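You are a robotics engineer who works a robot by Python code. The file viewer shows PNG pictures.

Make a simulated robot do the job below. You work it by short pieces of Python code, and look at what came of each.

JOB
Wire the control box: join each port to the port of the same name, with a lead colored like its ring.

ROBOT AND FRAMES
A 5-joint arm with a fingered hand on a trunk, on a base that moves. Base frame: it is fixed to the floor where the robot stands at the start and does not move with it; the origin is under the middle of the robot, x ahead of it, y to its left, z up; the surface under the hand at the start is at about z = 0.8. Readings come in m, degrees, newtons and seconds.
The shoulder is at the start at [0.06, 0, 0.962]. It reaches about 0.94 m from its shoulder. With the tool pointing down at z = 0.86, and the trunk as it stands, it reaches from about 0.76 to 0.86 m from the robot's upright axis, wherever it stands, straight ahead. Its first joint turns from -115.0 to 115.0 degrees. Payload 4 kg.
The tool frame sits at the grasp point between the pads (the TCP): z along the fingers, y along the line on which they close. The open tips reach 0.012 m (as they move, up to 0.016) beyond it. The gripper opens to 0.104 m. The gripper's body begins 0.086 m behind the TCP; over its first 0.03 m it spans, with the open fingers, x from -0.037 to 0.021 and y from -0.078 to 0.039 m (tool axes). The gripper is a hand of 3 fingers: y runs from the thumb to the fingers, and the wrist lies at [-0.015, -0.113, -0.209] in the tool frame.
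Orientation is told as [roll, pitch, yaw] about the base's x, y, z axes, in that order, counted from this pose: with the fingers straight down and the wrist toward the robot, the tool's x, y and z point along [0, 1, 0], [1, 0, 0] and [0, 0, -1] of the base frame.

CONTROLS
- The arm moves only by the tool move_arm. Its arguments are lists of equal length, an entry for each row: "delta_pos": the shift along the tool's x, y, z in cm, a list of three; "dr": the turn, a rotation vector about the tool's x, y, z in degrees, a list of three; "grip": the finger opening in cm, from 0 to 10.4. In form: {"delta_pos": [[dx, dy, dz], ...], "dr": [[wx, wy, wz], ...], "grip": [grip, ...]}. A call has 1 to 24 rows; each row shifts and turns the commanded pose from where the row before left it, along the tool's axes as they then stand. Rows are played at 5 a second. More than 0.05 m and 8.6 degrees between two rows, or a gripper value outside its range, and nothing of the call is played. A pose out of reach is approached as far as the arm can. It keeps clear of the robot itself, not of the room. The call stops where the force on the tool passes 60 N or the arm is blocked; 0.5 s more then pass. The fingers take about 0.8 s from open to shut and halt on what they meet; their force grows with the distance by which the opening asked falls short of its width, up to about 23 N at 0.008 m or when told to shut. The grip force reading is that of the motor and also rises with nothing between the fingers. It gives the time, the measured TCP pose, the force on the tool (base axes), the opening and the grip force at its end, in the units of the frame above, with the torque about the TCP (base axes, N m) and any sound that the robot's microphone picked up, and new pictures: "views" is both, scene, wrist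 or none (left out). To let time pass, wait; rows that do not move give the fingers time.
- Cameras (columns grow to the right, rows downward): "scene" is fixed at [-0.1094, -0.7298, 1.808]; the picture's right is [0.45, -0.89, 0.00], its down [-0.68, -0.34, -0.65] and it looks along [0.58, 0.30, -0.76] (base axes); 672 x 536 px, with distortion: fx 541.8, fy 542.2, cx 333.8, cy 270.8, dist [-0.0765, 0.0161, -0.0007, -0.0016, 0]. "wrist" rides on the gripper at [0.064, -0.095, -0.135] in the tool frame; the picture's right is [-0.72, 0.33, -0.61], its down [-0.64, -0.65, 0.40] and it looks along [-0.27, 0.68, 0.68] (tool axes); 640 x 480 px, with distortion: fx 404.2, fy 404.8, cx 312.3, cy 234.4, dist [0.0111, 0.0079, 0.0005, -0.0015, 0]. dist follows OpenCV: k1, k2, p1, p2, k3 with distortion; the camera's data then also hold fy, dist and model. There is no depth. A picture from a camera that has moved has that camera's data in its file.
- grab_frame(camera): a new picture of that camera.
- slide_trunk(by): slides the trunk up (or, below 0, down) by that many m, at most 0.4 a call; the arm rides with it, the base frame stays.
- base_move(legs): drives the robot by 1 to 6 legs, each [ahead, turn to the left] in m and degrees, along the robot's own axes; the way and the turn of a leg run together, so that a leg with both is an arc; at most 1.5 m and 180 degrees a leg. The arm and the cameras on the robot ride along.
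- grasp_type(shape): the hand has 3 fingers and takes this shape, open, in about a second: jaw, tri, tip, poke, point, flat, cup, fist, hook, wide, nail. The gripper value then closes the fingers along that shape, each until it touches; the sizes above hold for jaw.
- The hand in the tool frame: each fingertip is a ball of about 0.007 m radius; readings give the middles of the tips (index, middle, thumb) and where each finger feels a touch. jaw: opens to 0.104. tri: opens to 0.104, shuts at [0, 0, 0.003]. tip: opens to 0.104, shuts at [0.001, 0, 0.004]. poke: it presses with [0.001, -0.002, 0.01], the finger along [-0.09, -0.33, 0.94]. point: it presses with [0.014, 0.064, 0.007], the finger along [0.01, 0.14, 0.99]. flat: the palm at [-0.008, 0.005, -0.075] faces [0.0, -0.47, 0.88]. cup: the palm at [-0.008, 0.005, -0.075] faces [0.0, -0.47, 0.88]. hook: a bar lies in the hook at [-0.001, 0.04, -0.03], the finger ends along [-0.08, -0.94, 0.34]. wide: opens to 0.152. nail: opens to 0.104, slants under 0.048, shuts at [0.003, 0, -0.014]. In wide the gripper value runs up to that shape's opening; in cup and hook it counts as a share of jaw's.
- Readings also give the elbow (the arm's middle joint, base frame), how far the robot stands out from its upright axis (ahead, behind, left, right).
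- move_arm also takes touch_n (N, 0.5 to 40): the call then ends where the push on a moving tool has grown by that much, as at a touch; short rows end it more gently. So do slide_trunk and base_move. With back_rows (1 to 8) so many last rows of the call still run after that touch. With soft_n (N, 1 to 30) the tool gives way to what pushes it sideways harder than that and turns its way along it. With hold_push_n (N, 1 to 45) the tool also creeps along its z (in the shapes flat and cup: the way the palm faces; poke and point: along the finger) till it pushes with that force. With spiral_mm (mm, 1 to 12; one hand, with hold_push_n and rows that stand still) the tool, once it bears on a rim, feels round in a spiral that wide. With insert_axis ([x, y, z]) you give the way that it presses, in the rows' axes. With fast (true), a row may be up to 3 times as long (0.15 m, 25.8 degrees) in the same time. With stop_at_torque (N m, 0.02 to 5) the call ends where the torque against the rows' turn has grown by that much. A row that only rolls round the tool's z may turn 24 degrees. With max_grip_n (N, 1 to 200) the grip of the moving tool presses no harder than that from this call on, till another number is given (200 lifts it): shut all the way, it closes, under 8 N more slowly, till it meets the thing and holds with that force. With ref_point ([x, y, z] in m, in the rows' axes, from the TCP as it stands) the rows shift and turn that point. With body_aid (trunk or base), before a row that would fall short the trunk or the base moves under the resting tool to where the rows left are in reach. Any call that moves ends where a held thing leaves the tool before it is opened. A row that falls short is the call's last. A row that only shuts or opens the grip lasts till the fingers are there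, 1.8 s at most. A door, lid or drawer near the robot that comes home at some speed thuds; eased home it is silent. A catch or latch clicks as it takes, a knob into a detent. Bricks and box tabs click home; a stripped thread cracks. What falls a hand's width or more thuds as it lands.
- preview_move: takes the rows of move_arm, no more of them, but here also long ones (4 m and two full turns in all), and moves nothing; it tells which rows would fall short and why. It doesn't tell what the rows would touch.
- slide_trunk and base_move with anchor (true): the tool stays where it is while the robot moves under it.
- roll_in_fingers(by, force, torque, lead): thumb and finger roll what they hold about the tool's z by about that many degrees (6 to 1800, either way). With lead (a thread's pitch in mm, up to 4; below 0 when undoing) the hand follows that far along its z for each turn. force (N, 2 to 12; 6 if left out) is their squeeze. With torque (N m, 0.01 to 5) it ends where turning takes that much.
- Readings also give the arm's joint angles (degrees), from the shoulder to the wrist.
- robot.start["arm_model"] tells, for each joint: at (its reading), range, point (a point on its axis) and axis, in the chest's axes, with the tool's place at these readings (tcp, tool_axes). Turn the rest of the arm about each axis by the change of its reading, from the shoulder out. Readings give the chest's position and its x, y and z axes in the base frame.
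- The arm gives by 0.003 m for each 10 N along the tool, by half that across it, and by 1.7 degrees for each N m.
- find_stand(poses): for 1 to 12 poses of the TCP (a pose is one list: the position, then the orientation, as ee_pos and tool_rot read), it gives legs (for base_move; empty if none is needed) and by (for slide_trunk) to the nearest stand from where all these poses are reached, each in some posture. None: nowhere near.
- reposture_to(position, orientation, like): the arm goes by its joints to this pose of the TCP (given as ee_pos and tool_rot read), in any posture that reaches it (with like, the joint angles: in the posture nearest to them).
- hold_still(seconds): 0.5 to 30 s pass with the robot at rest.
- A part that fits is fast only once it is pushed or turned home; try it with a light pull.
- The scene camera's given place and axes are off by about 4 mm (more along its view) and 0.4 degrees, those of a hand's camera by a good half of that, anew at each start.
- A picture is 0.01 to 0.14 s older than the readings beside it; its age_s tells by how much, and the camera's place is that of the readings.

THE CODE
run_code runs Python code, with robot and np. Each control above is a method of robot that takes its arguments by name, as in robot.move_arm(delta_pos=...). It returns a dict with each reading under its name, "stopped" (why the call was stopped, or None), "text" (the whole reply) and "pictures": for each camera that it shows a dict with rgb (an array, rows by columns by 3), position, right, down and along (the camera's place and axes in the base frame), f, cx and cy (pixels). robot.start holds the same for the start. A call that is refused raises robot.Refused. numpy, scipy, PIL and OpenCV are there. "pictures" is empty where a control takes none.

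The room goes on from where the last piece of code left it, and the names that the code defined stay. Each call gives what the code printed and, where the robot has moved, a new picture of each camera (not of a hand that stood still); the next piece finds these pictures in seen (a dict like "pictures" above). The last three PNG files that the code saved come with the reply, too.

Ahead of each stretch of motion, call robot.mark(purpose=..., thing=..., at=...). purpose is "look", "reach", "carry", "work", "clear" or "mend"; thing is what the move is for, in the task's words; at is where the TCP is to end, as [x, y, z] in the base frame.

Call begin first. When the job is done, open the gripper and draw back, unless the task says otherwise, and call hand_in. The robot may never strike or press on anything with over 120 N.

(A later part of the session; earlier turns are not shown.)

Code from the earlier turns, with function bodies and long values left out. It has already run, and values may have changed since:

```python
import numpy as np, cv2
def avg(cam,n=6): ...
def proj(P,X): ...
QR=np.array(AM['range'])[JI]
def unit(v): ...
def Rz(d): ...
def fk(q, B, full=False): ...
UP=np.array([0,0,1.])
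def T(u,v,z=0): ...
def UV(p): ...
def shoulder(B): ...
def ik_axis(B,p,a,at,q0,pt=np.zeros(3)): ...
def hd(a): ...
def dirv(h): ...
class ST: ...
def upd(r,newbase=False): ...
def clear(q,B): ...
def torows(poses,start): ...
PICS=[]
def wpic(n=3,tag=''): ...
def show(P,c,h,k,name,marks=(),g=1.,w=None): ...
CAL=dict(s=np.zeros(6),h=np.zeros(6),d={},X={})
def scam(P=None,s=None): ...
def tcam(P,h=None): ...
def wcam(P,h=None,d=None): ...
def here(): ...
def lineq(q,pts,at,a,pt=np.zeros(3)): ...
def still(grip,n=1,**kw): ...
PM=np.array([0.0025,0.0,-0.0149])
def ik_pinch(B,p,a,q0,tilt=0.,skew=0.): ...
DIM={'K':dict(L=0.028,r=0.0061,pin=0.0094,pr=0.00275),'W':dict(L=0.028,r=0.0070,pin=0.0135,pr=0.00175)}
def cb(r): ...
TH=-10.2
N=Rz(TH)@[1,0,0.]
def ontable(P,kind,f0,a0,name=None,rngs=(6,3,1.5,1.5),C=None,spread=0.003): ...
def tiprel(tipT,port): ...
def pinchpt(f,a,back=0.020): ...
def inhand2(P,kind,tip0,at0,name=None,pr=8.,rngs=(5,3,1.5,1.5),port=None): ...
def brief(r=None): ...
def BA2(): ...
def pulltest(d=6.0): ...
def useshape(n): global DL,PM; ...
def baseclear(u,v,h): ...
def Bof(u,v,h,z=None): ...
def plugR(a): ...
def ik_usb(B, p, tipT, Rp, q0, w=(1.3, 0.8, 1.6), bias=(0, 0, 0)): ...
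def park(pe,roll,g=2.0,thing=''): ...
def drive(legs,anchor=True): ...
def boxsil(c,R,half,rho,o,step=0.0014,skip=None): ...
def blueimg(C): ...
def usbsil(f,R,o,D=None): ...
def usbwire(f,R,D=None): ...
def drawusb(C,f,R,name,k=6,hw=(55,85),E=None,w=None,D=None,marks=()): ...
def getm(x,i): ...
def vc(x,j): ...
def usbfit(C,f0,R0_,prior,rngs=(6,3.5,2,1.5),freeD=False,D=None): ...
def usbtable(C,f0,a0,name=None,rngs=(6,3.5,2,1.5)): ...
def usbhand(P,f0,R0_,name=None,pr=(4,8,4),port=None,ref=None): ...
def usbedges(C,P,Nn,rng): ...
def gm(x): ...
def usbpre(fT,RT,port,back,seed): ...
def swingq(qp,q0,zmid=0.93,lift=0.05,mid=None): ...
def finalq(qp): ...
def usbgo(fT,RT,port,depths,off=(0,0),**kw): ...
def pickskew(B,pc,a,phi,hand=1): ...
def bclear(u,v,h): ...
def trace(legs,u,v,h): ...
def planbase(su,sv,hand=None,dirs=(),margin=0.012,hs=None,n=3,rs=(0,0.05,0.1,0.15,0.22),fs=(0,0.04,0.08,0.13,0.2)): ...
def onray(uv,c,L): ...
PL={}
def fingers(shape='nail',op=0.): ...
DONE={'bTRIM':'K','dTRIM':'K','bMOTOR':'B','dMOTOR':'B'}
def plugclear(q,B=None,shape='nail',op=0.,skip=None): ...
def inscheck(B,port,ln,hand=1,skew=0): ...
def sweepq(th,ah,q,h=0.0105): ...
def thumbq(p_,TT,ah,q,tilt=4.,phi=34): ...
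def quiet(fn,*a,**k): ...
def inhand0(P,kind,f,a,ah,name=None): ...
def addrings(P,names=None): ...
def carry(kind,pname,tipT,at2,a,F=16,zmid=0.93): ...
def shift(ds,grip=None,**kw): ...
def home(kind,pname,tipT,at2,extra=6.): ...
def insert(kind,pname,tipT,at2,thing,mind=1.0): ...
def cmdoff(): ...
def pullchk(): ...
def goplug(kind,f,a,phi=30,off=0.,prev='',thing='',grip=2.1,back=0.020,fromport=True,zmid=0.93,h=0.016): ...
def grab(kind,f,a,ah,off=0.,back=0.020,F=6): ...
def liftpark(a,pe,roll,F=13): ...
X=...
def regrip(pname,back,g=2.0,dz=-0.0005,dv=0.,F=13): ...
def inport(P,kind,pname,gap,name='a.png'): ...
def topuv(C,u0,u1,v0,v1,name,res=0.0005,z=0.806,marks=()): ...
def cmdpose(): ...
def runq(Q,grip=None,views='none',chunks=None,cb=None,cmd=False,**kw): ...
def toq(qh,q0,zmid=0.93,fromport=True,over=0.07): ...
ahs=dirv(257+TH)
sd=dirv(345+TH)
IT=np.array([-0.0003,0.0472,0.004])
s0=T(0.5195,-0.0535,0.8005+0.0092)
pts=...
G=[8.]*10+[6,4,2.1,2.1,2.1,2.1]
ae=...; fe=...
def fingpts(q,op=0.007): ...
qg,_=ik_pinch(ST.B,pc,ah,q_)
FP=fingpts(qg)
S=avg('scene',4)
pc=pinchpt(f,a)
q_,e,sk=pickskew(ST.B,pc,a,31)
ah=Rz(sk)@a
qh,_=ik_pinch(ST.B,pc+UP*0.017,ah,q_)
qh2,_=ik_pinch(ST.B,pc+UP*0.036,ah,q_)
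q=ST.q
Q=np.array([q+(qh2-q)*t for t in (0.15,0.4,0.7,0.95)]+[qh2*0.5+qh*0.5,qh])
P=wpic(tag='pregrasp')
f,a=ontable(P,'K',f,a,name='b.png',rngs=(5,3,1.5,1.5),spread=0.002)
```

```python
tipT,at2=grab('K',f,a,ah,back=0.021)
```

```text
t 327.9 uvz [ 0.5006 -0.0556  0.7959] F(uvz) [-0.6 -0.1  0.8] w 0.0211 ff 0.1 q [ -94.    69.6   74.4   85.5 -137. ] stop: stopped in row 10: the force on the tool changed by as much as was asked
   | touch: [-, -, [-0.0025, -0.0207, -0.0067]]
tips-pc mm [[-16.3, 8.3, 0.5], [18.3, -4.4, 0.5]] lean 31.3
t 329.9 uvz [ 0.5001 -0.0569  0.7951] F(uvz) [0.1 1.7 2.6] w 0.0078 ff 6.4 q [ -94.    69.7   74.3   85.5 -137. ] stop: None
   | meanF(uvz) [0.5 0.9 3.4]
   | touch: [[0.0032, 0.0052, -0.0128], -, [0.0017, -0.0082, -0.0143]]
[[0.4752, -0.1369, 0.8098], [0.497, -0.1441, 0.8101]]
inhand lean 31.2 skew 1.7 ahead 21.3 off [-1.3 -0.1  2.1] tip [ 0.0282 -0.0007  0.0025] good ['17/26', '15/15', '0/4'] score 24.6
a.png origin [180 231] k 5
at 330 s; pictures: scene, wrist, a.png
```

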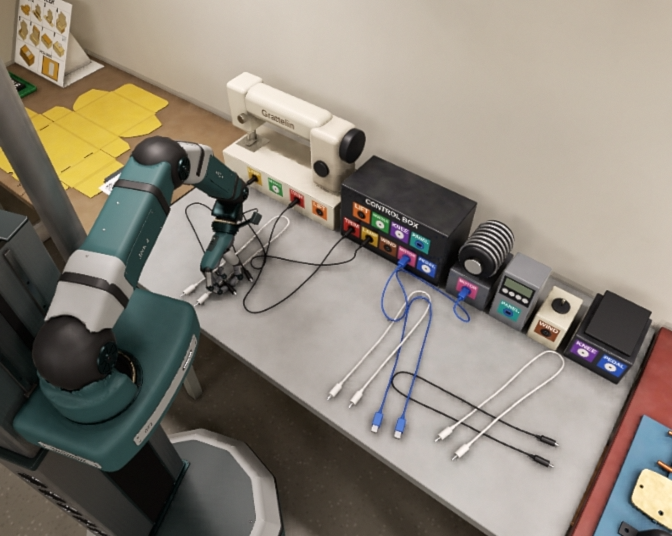

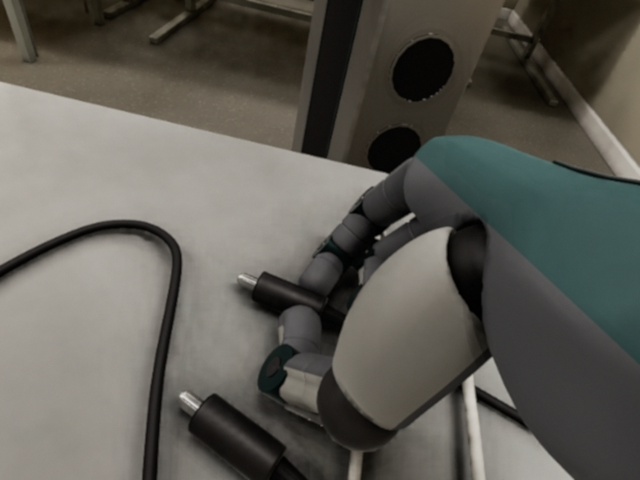

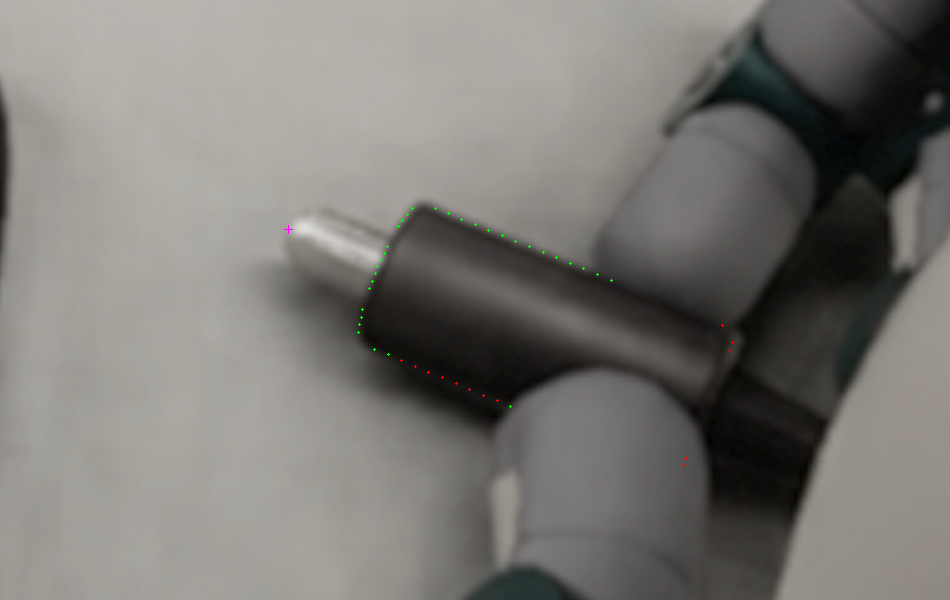

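```python
robot.mark(purpose="carry",thing="black lead's first plug to the sewing machine's LIFT port",at=(X['dLIFT']-N*0.025).tolist())
tipT,at2=carry('K','dLIFT',tipT,at2,ah,F=13)
```

```text
pre [-77.  54.  92.   8. 116.] err 0.0 0.0 clear at home (np.float64(0.019709702945933678), 6) y [ 0.03 -0.72 -0.69]
rows 38 min clear 0.020 part 6 row 37 qmin [ -94.   41.   76.    6. -137.] qmax [-77.  64. 104.  88. 116.]
t 335.3 uvz [ 0.5959 -0.0703  0.9147] F(uvz) [ 0.3 -0.6 -0.1] w 0.0055 ff 7.6 q [-82.1  48.   82.9  60.4   2. ] stop: None
   | touch: [[0.0016, 0.0038, -0.0108], -, [0.0017, -0.0068, -0.0133]]
inhand lean 31.5 skew -3.6 ahead 20.9 off [-1.5 -0.2  2.4] tip [ 0.0274 -0.0041  0.0044] good ['24/25', '11/15', '2/4'] score 34.6
rings [('dLIFT', [2.7, -0.4], 1.0)]
pre [-77.  55.  89.  14. 120.] err 0.0 0.0 clear at home (np.float64(0.017207643205496677), 5) y [-0.06 -0.7  -0.71]
rows 18 min clear 0.021 part 6 row 17 qmin [-82.  46.  83.  14.   6.] qmax [-77.  55.  94.  59. 120.]
t 339.6 uvz [ 0.7664 -0.0871  0.835 ] F(uvz) [-0.3 -0.7  0.5] w 0.0056 ff 6.2 q [-77.   54.9  89.5  13.1 120.3] stop: None
   | touch: [[0.0025, 0.004, -0.0099], -, [0.0021, -0.0078, -0.0132]]
rings [('dLIFT', [-0.1, 0.5], 0.98)]
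inhand lean 32.5 skew -0.4 ahead 21.7 off [-1.5 -0.1  2.4] tip [ 0.0278 -0.0023  0.0053] good ['23/25', '15/15', '2/4'] score 38.4
   tip-port [-8.1 -1.8 -2.5] axis off (v,z deg) [-1.8 -2.8]
a.png origin [176 235] k 5
at 340 s; pictures: scene, wrist, a.png
```

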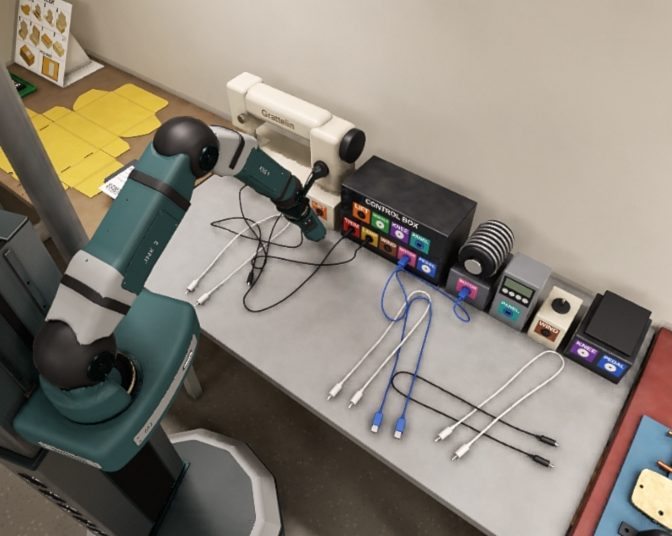

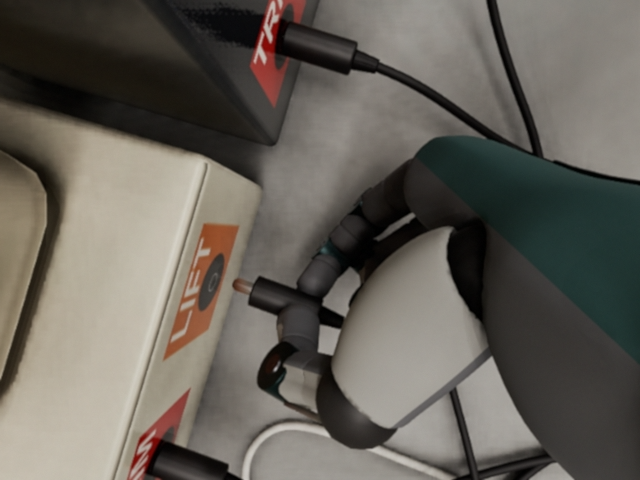

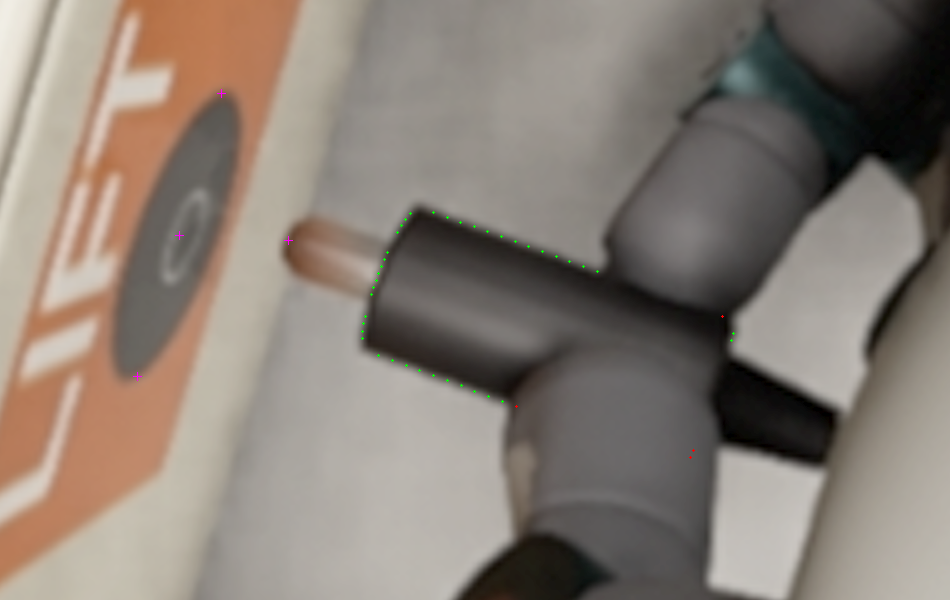

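```python
X=CAL['X']
ok=insert('K','dLIFT',tipT,at2,"black lead's first plug into the sewing machine's LIFT port"); print(ok)
```

```text
t 342.2 uvz [ 0.7795 -0.0863  0.8377] F(uvz) [-2.4 -0.5  0.2] w 0.0058 ff 12.2 q [-76.9  55.7  88.5  10.6 117.9] stop: stopped in row 9: the force on the tool changed by as much as was asked
   | touch: [[0.0028, 0.0046, -0.0086], -, [0.003, -0.0081, -0.0102]]
tip-port (if not slid) [ 3.5 -0.   0.4]
inhand lean 34.0 skew 0.8 ahead 20.7 off [-1.8  0.   2.7] tip [ 0.0266 -0.0018  0.0059] good ['24/26', '15/15', '2/4'] score 37.2
   tip-port [3.2 0.7 0.1] axis off (v,z deg) [ 0.6 -1.9]
b.png origin [178 236] k 5
t 344.0 uvz [ 0.7868 -0.087   0.8363] F(uvz) [-7.4  0.6  1.7] w 0.0058 ff 12.8 q [-76.7  56.9  86.   11.9 117.7] stop: None
   | touch: [[0.0004, 0.0038, -0.0084], -, [0.0017, -0.0076, -0.0092]]
tip-port [10.9 -0.7 -0.5]
a.png origin 215 250 k 5
False
at 344 s; pictures: scene, wrist, b.png, a.png
```

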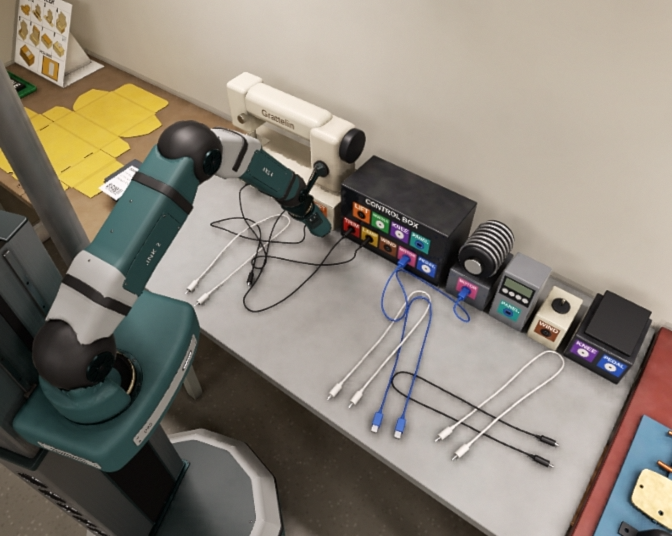

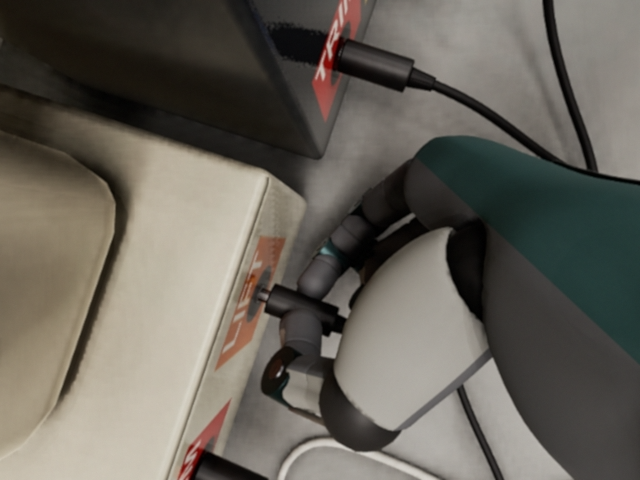

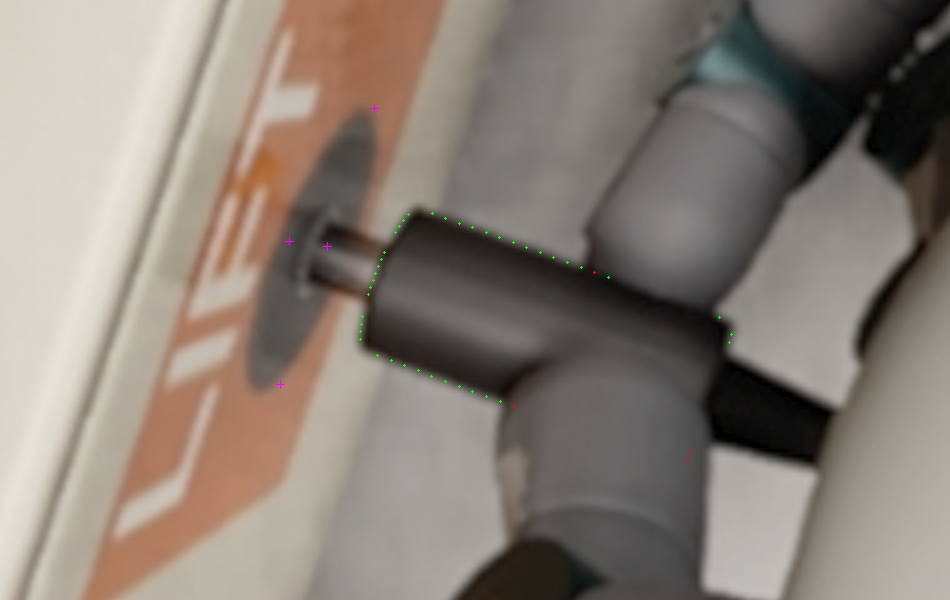

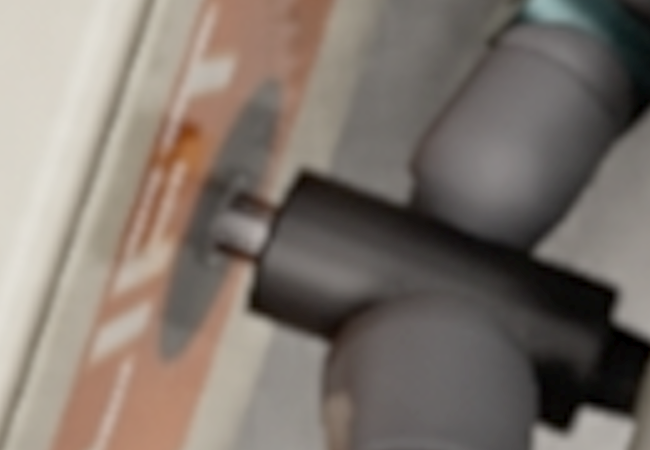

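```python
src='''
def deepgrip(kind,pname,gap,back=0.021,deep=0.0022,g=None,F=13):
    port=CAL['X'][pname]; p,R=here(); dn=unit(R[:,2]-N*(R[:,2]@N)); g=g or {'K':2.0,'W':2.2}[kind]
    tgt=port-N*(gap+back)+dn*deep; d=tgt-(p+R@PM); print('regrip shift',(UV(d)*1000).round(1))
    Q=lineq(ST.q,[p+d*.6,p+d,p+d],R.T@N,N); dp,dr=torows([fk(q,ST.B) for q in Q],cmdpose())
    r=upd(robot.move_arm(delta_pos=[[0,0,0]]+dp,dr=[[0,0,0]]+dr,grip=[g]*4)); ST.grip=g; brief()
    p,R=here(); e=UV(p+R@PM-tgt)*1000; print('err',e.round(1))
    if np.linalg.norm(e)>2.6: wpic(tag='regrip'); return None,None
    still(0,1,max_grip_n=F); brief(); P=wpic(tag='regrip2'); p,R=here()
    return inhand2(P,kind,R.T@(port+N*(DIM[kind]['pin']-gap)-p),R.T@N,name='b.png',port=port)
def ram(kind,pname,tipT,at2,extra=6.7):
    port=CAL['X'][pname]; e=tiprel(tipT,port); tot=DIM[kind]['pin']*1000-e[0]+extra
    us=list(np.arange(2,tot-2.4,2.))+[tot-1.4,tot]
    r=shift([(u,0,u*0.12) for u in us],touch_n=15); snap='snap' in r['text']
    if snap: pullchk(); DONE[pname]=kind
    P=wpic(tag='home'); show(P,(280,295),55,5,'a.png',w=80,g=.7); return snap
'''
exec(src); open('lib27.py','w').write(src)
t3,a3=inhand2(PICS[-1],'K',tipT-at2*0.005,at2,port=X['dLIFT']); gap=DIM['K']['pin']-tiprel(t3,X['dLIFT'])[0]/1000; print(gap)
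robot.mark(purpose="work",thing="black lead's first plug in the sewing machine's LIFT port",at=(X['dLIFT']-N*0.015).tolist())
tipT,at2=deepgrip('K','dLIFT',gap)
```

```text
inhand lean 32.5 skew 0.6 ahead 15.7 off [-2.3 -0.4  3.7] tip [ 0.0212 -0.002   0.0025] good ['21/24', '15/15', '4/4'] score 34.7
   tip-port [ 5.  -0.1 -1.2] axis off (v,z deg) [-0.3 -0.7]
0.0044
regrip shift [-5.3  6.3 -2.4]
t 346.6 uvz [ 0.7829 -0.0805  0.8345] F(uvz) [ 0.5 -1.4  0. ] w 0.0199 ff 0.1 q [-77.4  56.5  87.1  11.1 118.3] stop: None
   | touch: [-, [-0.0125, 0.0006, -0.0242], -]
err [0.2 0.1 0.3]
t 347.9 uvz [ 0.7831 -0.0798  0.8349] F(uvz) [-1.6 -1.3  0.1] w 0.0084 ff 13.1 q [-77.4  56.5  87.1  11.1 118.3] stop: None
   | meanF(uvz) [-0.4 -1.2  0.2]
   | touch: [[0.0048, 0.0049, -0.0128], -, [0.0017, -0.0071, -0.0146]]
inhand lean 30.8 skew 4.8 ahead 18.7 off [-0.3 -0.   0.5] tip [ 0.0276  0.0013 -0.0005] good ['22/24', '15/15', '4/4'] score 36.5
   tip-port [ 4.7  0.6 -0.6] axis off (v,z deg) [-4.3 -2.5]
b.png origin [187 227] k 5
at 348 s; pictures: scene, wrist, b.png
```

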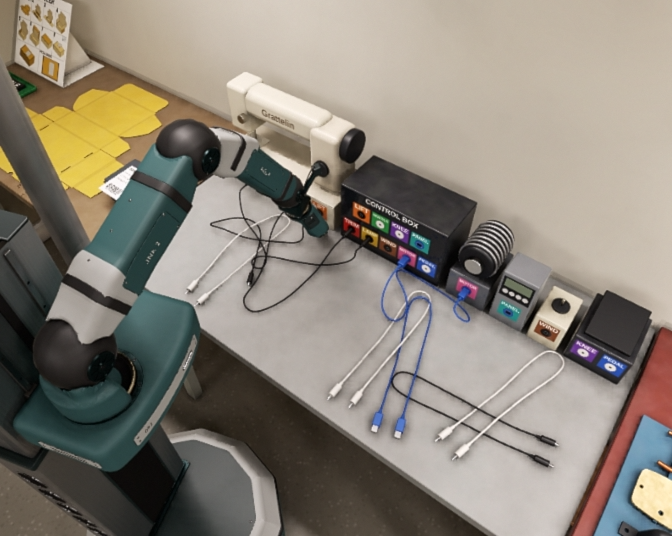

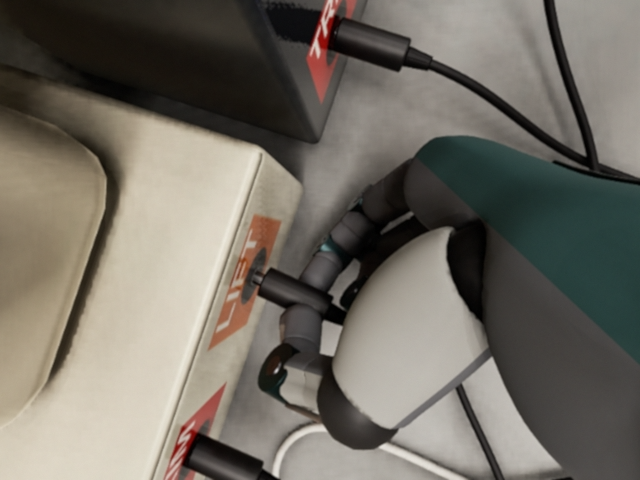

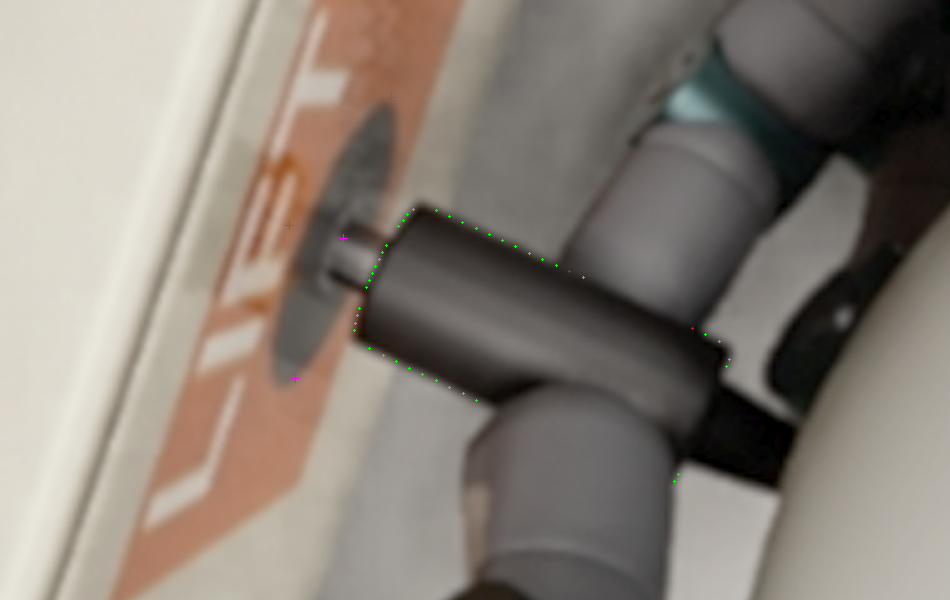

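```python
def ram(kind,pname,tipT,at2,extra=6.7):
    port=CAL['X'][pname]; e=tiprel(tipT,port); tot=DIM[kind]['pin']*1000-e[0]+extra
    p,R=here(); aw=UV(R@at2); cv,cz=np.clip(aw[1:]*20*0.8,-1.5,1.5)
    us=list(np.arange(2,tot-2.4,2.))+[tot-1.4,tot]
    r=shift([(u,cv*min(1,u/3),cz*min(1,u/3)+u*0.12) for u in us],touch_n=15); snap='snap' in r['text']
    if snap: pullchk(); DONE[pname]=kind
    P=wpic(tag='home'); show(P,(280,295),55,5,'a.png',w=80,g=.7); return snap
print(ram('K','dLIFT',tipT,at2))
```

```text
t 349.6 uvz [ 0.7895 -0.0838  0.8348] F(uvz) [-11.8  -0.9   0.5] w 0.0078 ff 12.9 q [-77.1  57.5  84.9  12.7 118.3] stop: None
   | touch: [[0.003, 0.0062, -0.0135], -, [0.0014, -0.0069, -0.0153]]
   | heard: snap
t 350.7 uvz [ 0.7866 -0.0822  0.8362] F(uvz) [ 2.5 -3.2  0.6] w 0.0075 ff 13.1 q [-77.2  56.9  86.   11.9 118.3] stop: None
   | meanF(uvz) [ 3.2 -2.6  0.1]
   | touch: [[0.0039, 0.0057, -0.013], -, [0.0028, -0.0068, -0.0158]]
a.png origin 200 240 k 5
True
at 351 s; pictures: scene, wrist, a.png
```

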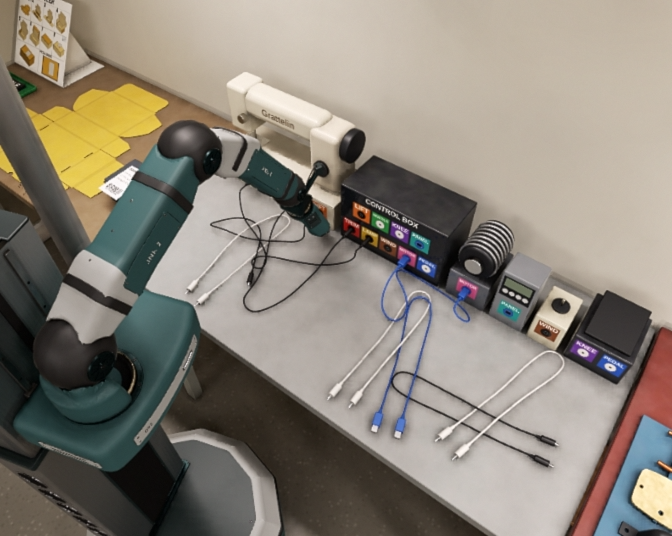

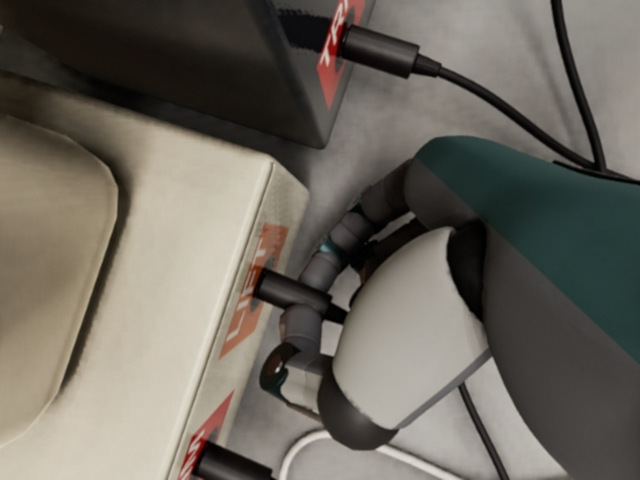

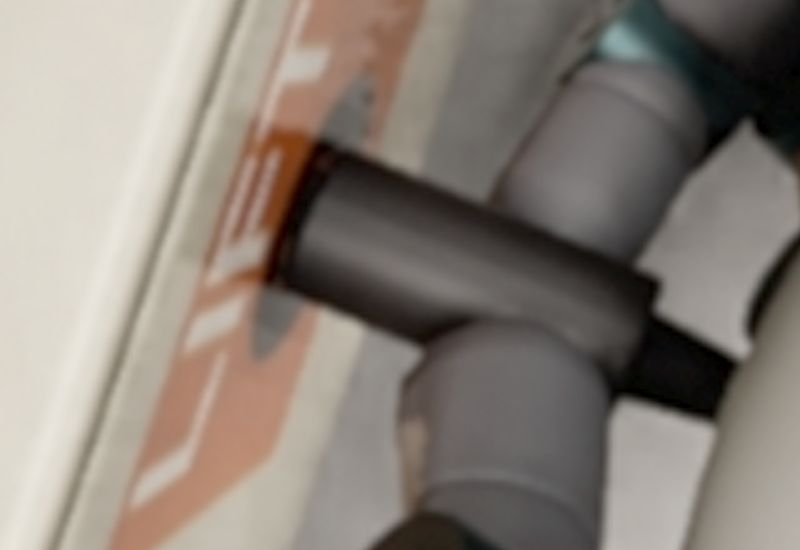

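```python
S=avg('scene',8); C=scam(S)
topuv(C,0.38,0.80,-0.25,0.25,'a.png',res=0.00045,marks=[PL['K2b'][0]])
topuv(C,0.46,0.68,-0.16,0.04,'b.png',res=0.00025,z=0.805,marks=[PL['K2b'][0]])
```

```text
at 351 s; pictures: a.png, b.png
```

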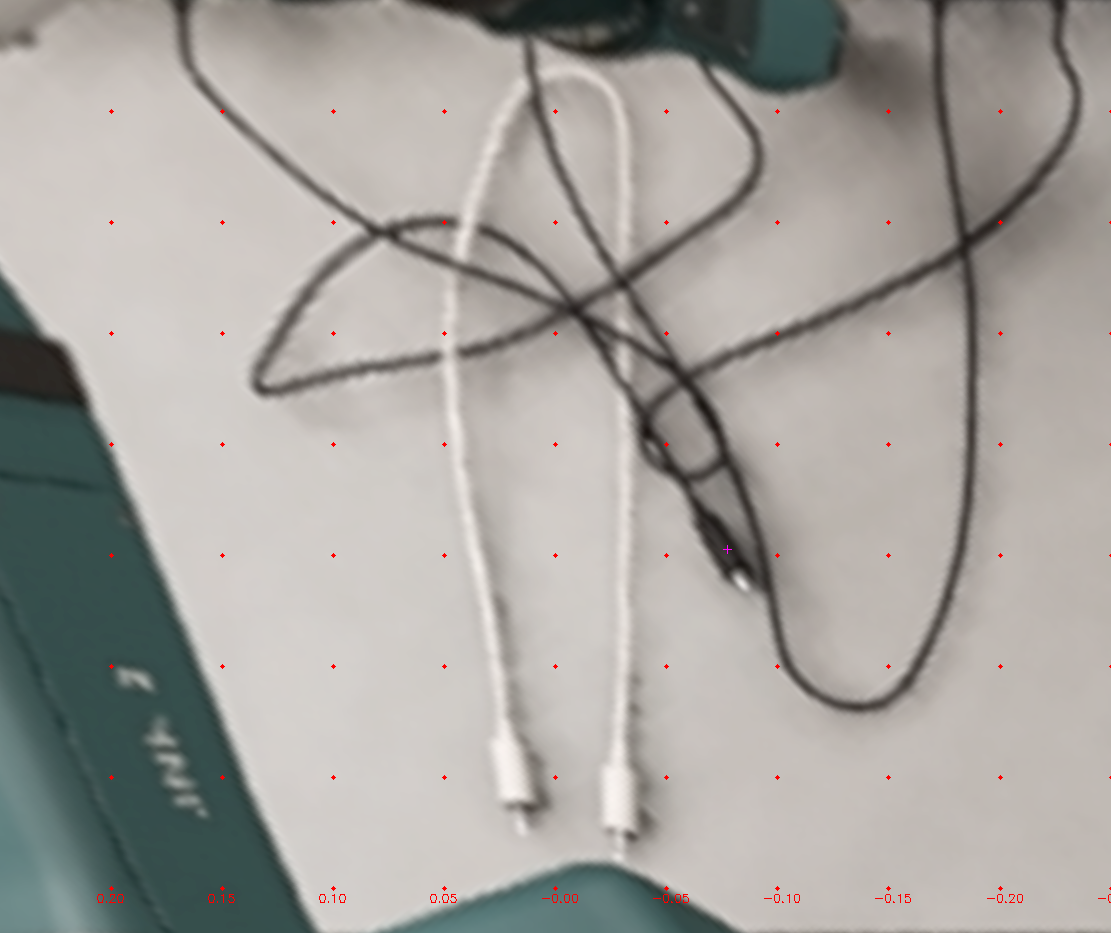

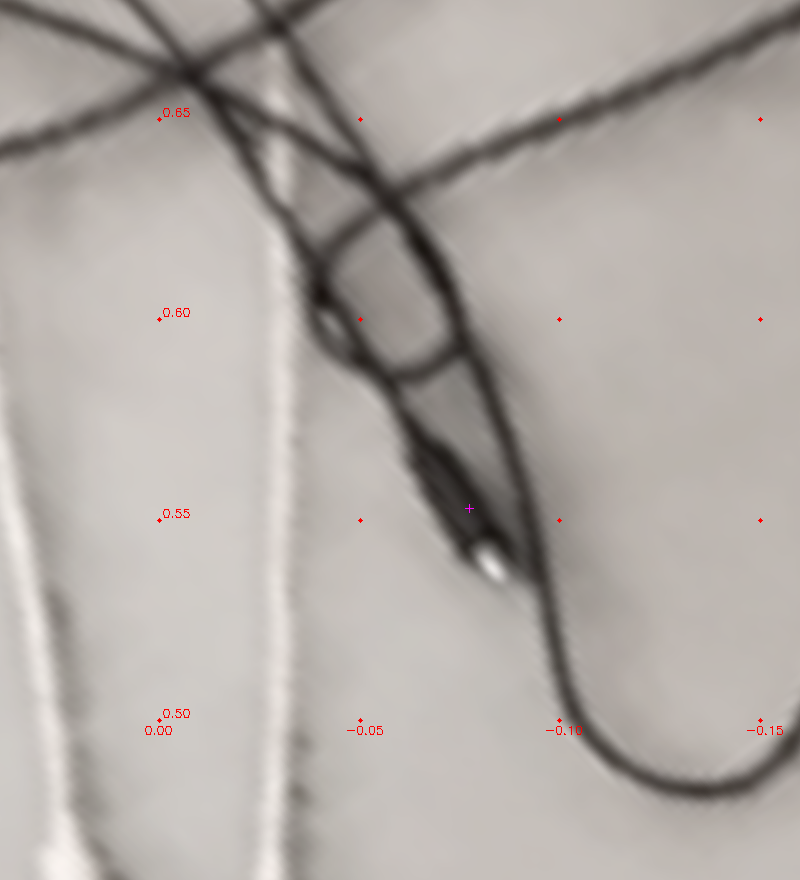

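```python
topuv(C,0.38,0.84,-0.95,-0.33,'a.png',res=0.0005)
def mkp(u,v,h): return T(u,v,0.8072),dirv(h+TH)
PL['K2b']=ontable(None,'K',*mkp(0.541,-0.081,208),C=C,rngs=(2,1.2,1),spread=0.003)
for n,k,g in (('W1a','W',(0.437,0.017,188)),('W1b','W',(0.426,-0.029,180)),('W2a','W',(0.425,-0.419,180)),('W2b','W',(0.437,-0.464,182)),('W3a','W',(0.478,-0.641,163)),('W3b','W',(0.468,-0.686,163)),('K4a','K',(0.60,-0.833,278)),('K4b','K',(0.553,-0.838,278))):
    PL[n]=ontable(None,k,*mkp(*g),C=C,rngs=(2.5,1.5,1),spread=0.004)
for n in ('K2b','W1a','W1b','W2a','W2b','W3a','W3b','K4a','K4b'): print(n,UV(PL[n][0]).round(3),round((hd(PL[n][1])-TH)%360,1))
topuv(C,0.38,0.68,-0.92,-0.38,'b.png',res=0.0004,z=0.807,marks=[PL[n][0] for n in PL])
```

```text
ontable front [ 0.5168 -0.1774  0.8072] moved [-1.3 -1.9] hd -161.6 pitch -1.4 good ['44/44', '11/15', '4/4'] score 52.6
ontable front [ 0.435  -0.0619  0.8081] moved [ 1.9 -1.3] hd -179.6 pitch -1.1 good ['44/44', '12/15', '2/6'] score 50.4
ontable front [ 0.4141 -0.1046  0.8081] moved [-0.1 -0.6] hd 169.7 pitch -1.6 good ['44/44', '14/15', '6/6'] score 51.9
ontable front [ 0.344  -0.4878  0.8081] moved [-0.1 -0.1] hd 169.3 pitch -0.9 good ['44/44', '12/15', '6/6'] score 52.6
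ontable front [ 0.3476 -0.5339  0.8081] moved [-0.4  0.2] hd 171.8 pitch 0.5 good ['44/44', '7/15', '6/6'] score 50.5
ontable front [ 0.3579 -0.7181  0.8081] moved [ 0.9 -2.6] hd 153.4 pitch -0.7 good ['44/44', '9/15', '6/6'] score 49.6
ontable front [ 0.3385 -0.7601  0.8081] moved [-0.6 -2.1] hd 156.1 pitch -0.5 good ['43/44', '10/15', '4/6'] score 48.9
ontable front [ 0.4446 -0.9242  0.8072] moved [1.6 1.9] hd -89.8 pitch 1.6 good ['44/44', '15/15', '4/4'] score 56.0
ontable front [ 0.3983 -0.9226  0.8072] moved [2.5 0.1] hd -91.9 pitch -0.9 good ['44/44', '15/15', '4/4'] score 60.7
K2b [ 0.54  -0.083  0.807] 208.6
W1a [0.439 0.016 0.808] 190.6
W1b [ 0.426 -0.03   0.808] 179.9
W2a [ 0.425 -0.419  0.808] 179.5
W2b [ 0.437 -0.464  0.808] 182.0
W3a [ 0.479 -0.643  0.808] 163.6
W3b [ 0.468 -0.688  0.808] 166.3
K4a [ 0.601 -0.831  0.807] 280.4
K4b [ 0.555 -0.837  0.807] 278.3
at 351 s; pictures: a.png, b.png
```

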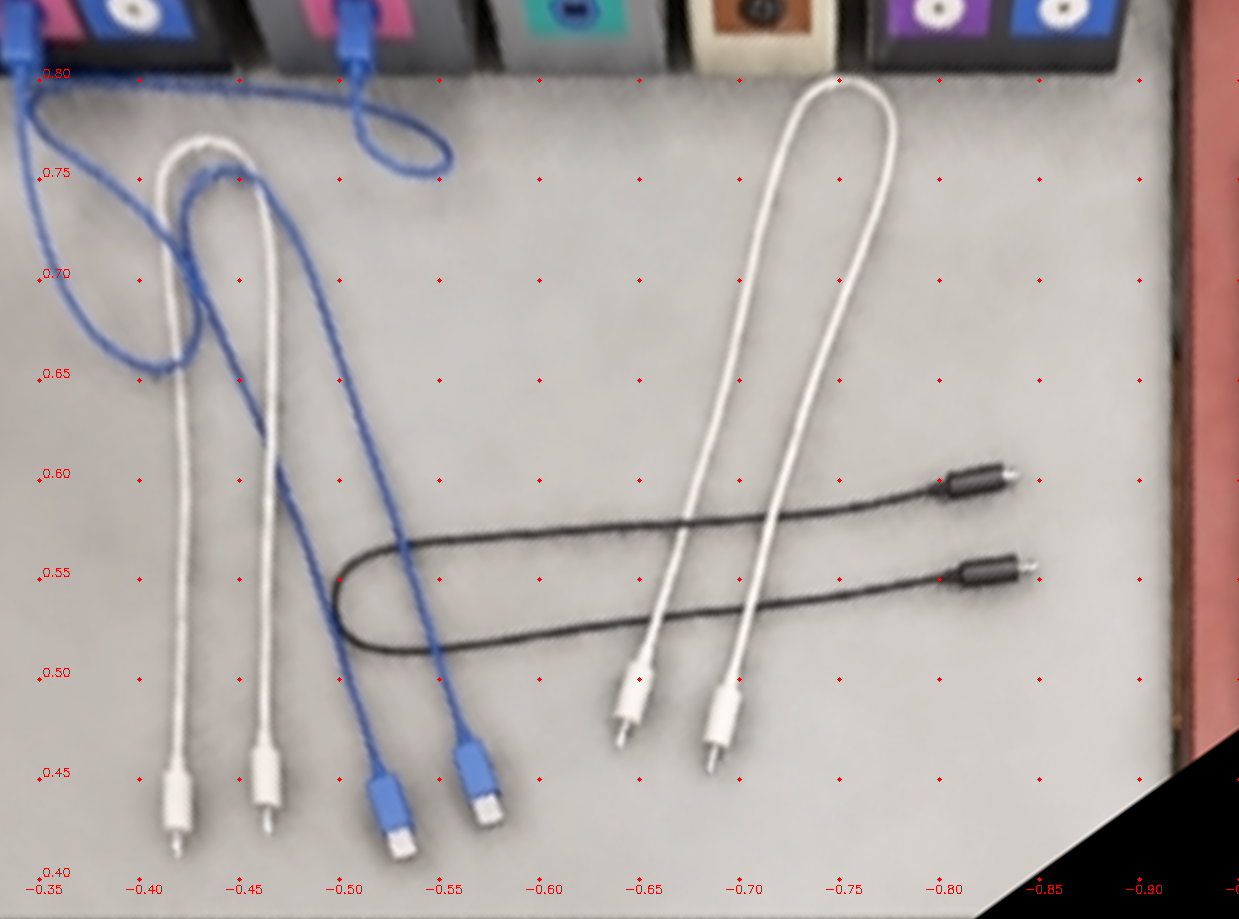

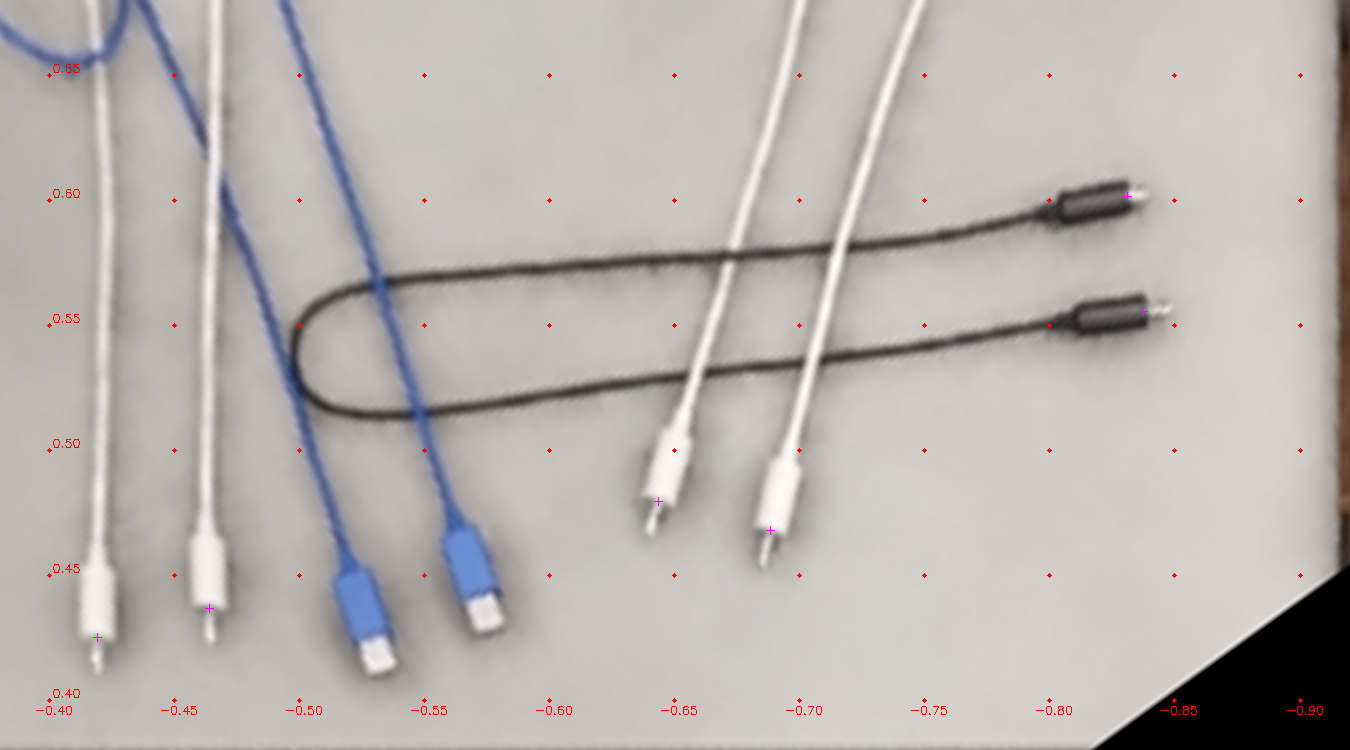

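```python
P=PICS[-1]; Ct=tcam(P); ms=[]
for ln in (20,30,45,60):
    at=np.array([-np.cos(np.radians(ln)),0,np.sin(np.radians(ln))]); c=PM+np.array([0.001,-0.002,0.002])
    ms+=list(proj(Ct,[c+at*d for d in (-0.02,-0.007,0.01,0.021,0.030)]))
show(P,(320,300),90,4,'a.png',w=130,g=.7,marks=ms)
def pickinfo(B,n,phi=30,hand=1,fa=None):
    f,a=fa or PL[n]; q,e,sk=pickskew(B,pinchpt(f,a,0.021),a,phi,hand); return e,sk,q
def Bsh(su,sv,h): return Bof(su-0.06*np.cos(np.radians(h)),sv-0.06*np.sin(np.radians(h)),h)
for n in ('W3a','W3b','W2a','W2b'):
    for phi in (30,38):
        row=[]
        for sv in np.arange(-0.42,-0.19,0.03) if n[1]=='3' else np.arange(-0.26,-0.03,0.03):
            e,sk,q=pickinfo(Bsh(0.2,sv,-85),n,phi); row.append('%.2f:%s'%(sv,'%.0f(q3 %.0f)'%(sk,q[2]) if e<0.5 else 'x'))
        print(n,phi,' '.join(row))
print(QR)
```

```text
a.png origin 190 210 k 4
W3a 30 -0.42:40(q3 83) -0.39:37(q3 78) -0.36:33(q3 72) -0.33:30(q3 65) -0.30:28(q3 56) -0.27:25(q3 45) -0.24:23(q3 26) -0.21:x
W3a 38 -0.42:35(q3 78) -0.39:32(q3 72) -0.36:28(q3 65) -0.33:25(q3 57) -0.30:23(q3 47) -0.27:20(q3 31) -0.24:x -0.21:x
W3b 30 -0.42:32(q3 78) -0.39:28(q3 71) -0.36:25(q3 64) -0.33:23(q3 55) -0.30:20(q3 42) -0.27:18(q3 18) -0.24:x -0.21:x
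W3b 38 -0.42:26(q3 72) -0.39:23(q3 65) -0.36:20(q3 56) -0.33:18(q3 45) -0.30:15(q3 26) -0.27:x -0.24:x -0.21:x
W2a 30 -0.26:30(q3 103) -0.23:25(q3 100) -0.20:21(q3 95) -0.17:17(q3 90) -0.14:13(q3 85) -0.11:10(q3 78) -0.08:7(q3 71) -0.05:5(q3 63)
W2a 38 -0.26:25(q3 99) -0.23:20(q3 95) -0.20:16(q3 90) -0.17:12(q3 85) -0.14:8(q3 79) -0.11:5(q3 72) -0.08:2(q3 64) -0.05:-0(q3 55)
W2b 30 -0.26:22(q3 96) -0.23:18(q3 91) -0.20:14(q3 86) -0.17:11(q3 80) -0.14:8(q3 73) -0.11:5(q3 65) -0.08:3(q3 55) -0.05:0(q3 43)
W2b 38 -0.26:17(q3 91) -0.23:13(q3 86) -0.20:9(q3 80) -0.17:6(q3 74) -0.14:3(q3 66) -0.11:-0(q3 57) -0.08:-3(q3 46) -0.05:-5(q3 27)
[[-112.  112.]
 [ -18.  155.]
 [   2.  147.]
 [-115.  115.]
 [-172.  172.]]
at 351 s; pictures: a.png
```

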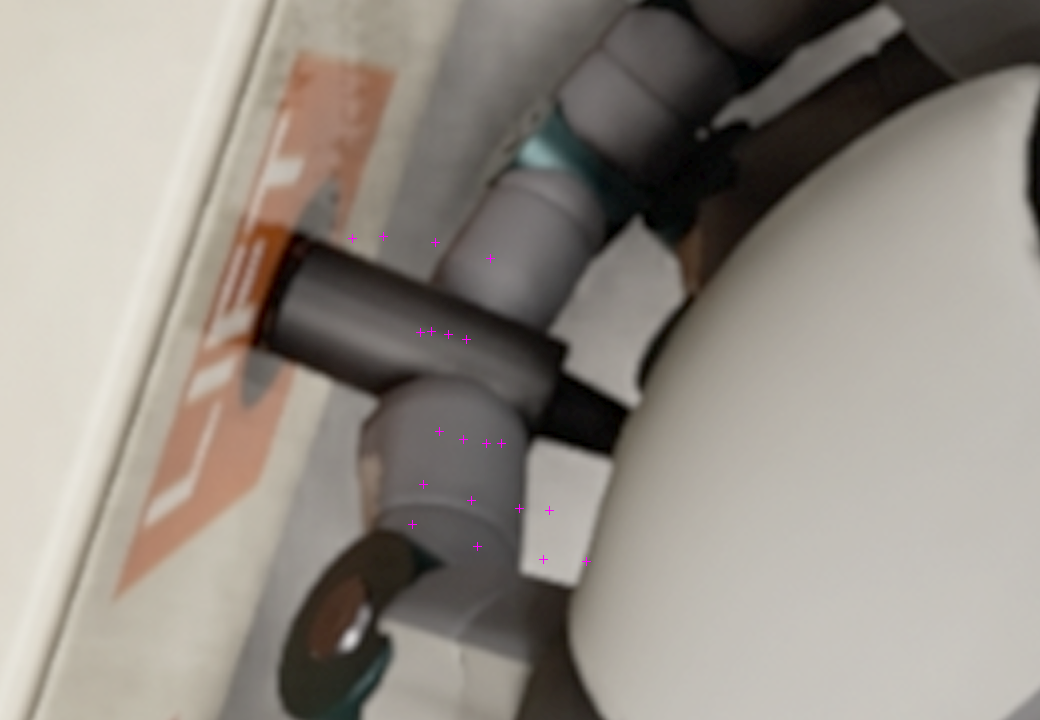

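```python
def inscheck(B,port,ln,hand=1,skew=0,kind='K'):
    pin=DIM[kind]['pin']; at=unit([hand*np.cos(np.radians(ln)),np.sin(np.radians(skew)),np.sin(np.radians(ln))]); tip=PM+at*(0.018+pin)
    q,e=ik_axis(B,port+N*(pin+0.003),N,at,[B[3]-hd(port-shoulder(B)),60,70,20,70*hand],tip)
    pc=plugclear(q,B); return 'e %.1f q %s tilt %.0f clr %.3f plugs %.4f %s %s / %.4f'%(e,q.round(),-np.degrees(np.arcsin(fk(q,B)[1][2,1])),clear(q,B)[0],pc[0],pc[1],pc[2],plugclear(q,B,op=0.005)[0])
D0=dict(DONE)
for su,sv in ((0.2,-0.36),(0.2,-0.39),(0.2,-0.42),(0.18,-0.40)):
    B=Bsh(su,sv,-80); print((su,sv),'base clear',bclear(*UV(B[:3])[:2],-80))
    DONE.clear(); DONE.update(D0)
    for p_ in ('dPEDAL','bPEDAL'): print('  ',p_,inscheck(B,X[p_],32,kind='W'))
    DONE.update(dPEDAL='W',dWIND='K',dPANEL='B'); print('   dKNEE',inscheck(B,X['dKNEE'],32,kind='W'))
DONE.clear(); DONE.update(D0); DONE.update(bPEDAL='W')
for su,sv in ((0.17,0.22),(0.17,0.15),(0.19,0.10),(0.2,0.03)):
    B=Bsh(su,sv,-80); print((su,sv),'bWIND',inscheck(B,X['bWIND'],31))
DONE.clear(); DONE.update(D0)
print(UV(ST.B[:3]),ST.B[3]-TH)
for h in (-90,-80,-70,-60): print(h,[(u,float(bclear(u,-0.33,h)[0].round(3))) for u in (0.17,0.19,0.2,0.21)])
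```

```text
(0.2, -0.36) base clear [0.0487]
   dPEDAL e 0.0 q [-38.  72.  55.  18.  62.] tilt 16 clr 0.016 plugs 0.0065 i1 face / 0.0065
   bPEDAL e 0.0 q [-73.  49. 104.   2. 103.] tilt 38 clr 0.020 plugs 0.0074 t1 face / 0.0074
   dKNEE e 0.0 q [-41.  66.  68.  13.  67.] tilt 19 clr 0.016 plugs 0.0047 i2 dPEDAL / 0.0008
(0.2, -0.39) base clear [0.0487]
   dPEDAL e 0.0 q [-39.  69.  62.  15.  64.] tilt 18 clr 0.016 plugs 0.0065 i1 face / 0.0065
   bPEDAL e 0.0 q [-76.  49. 105.   1. 106.] tilt 40 clr 0.020 plugs 0.0074 t1 face / 0.0074
   dKNEE e 0.0 q [-43.  63.  73.  11.  69.] tilt 21 clr 0.016 plugs 0.0040 i2 dPEDAL / 0.0000
(0.2, -0.42) base clear [0.0487]
   dPEDAL e 0.0 q [-41.  66.  68.  13.  67.] tilt 19 clr 0.016 plugs 0.0065 i1 face / 0.0065
   bPEDAL e 0.0 q [-79.  49. 105.   1. 110.] tilt 41 clr 0.020 plugs 0.0074 t1 face / 0.0074
   dKNEE e 0.0 q [-45.  61.  78.  10.  71.] tilt 22 clr 0.016 plugs 0.0034 i2 dPEDAL / -0.0006
(0.18, -0.4) base clear [0.0687]
   dPEDAL e 0.0 q [-41.  71.  58.  19.  66.] tilt 19 clr 0.016 plugs 0.0065 i1 face / 0.0065
   bPEDAL e 0.0 q [-77.  51. 100.   4. 108.] tilt 40 clr 0.020 plugs 0.0074 t1 face / 0.0074
   dKNEE e 0.0 q [-44.  65.  69.  14.  71.] tilt 22 clr 0.016 plugs 0.0035 i2 dPEDAL / -0.0005
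(0.17, 0.22) bWIND e 0.0 q [-38.  85.  29.  32.  62.] tilt 17 clr 0.014 plugs -0.0006 i2 bMOTOR / -0.0043
(0.17, 0.15) bWIND e 0.0 q [-41.  72.  54.  22.  67.] tilt 20 clr 0.016 plugs -0.0026 i2 bMOTOR / -0.0064
(0.19, 0.1) bWIND e 0.0 q [-44.  64.  71.  15.  69.] tilt 22 clr 0.017 plugs -0.0035 i2 bMOTOR / -0.0074
(0.2, 0.03) bWIND e 0.0 q [-48.  58.  83.   9.  74.] tilt 25 clr 0.018 plugs -0.0050 i2 bMOTOR / -0.0090
[ 0.098  -0.1269  1.1426] -70.61541730565312
-90 [(0.17, 0.052), (0.19, 0.032), (0.2, 0.022), (0.21, 0.012)]
-80 [(0.17, 0.068), (0.19, 0.048), (0.2, 0.038), (0.21, 0.028)]
-70 [(0.17, 0.089), (0.19, 0.069), (0.2, 0.059), (0.21, 0.049)]
-60 [(0.17, 0.113), (0.19, 0.093), (0.2, 0.083), (0.21, 0.073)]
at 351 s; pictures: none, as the robot has not moved
```

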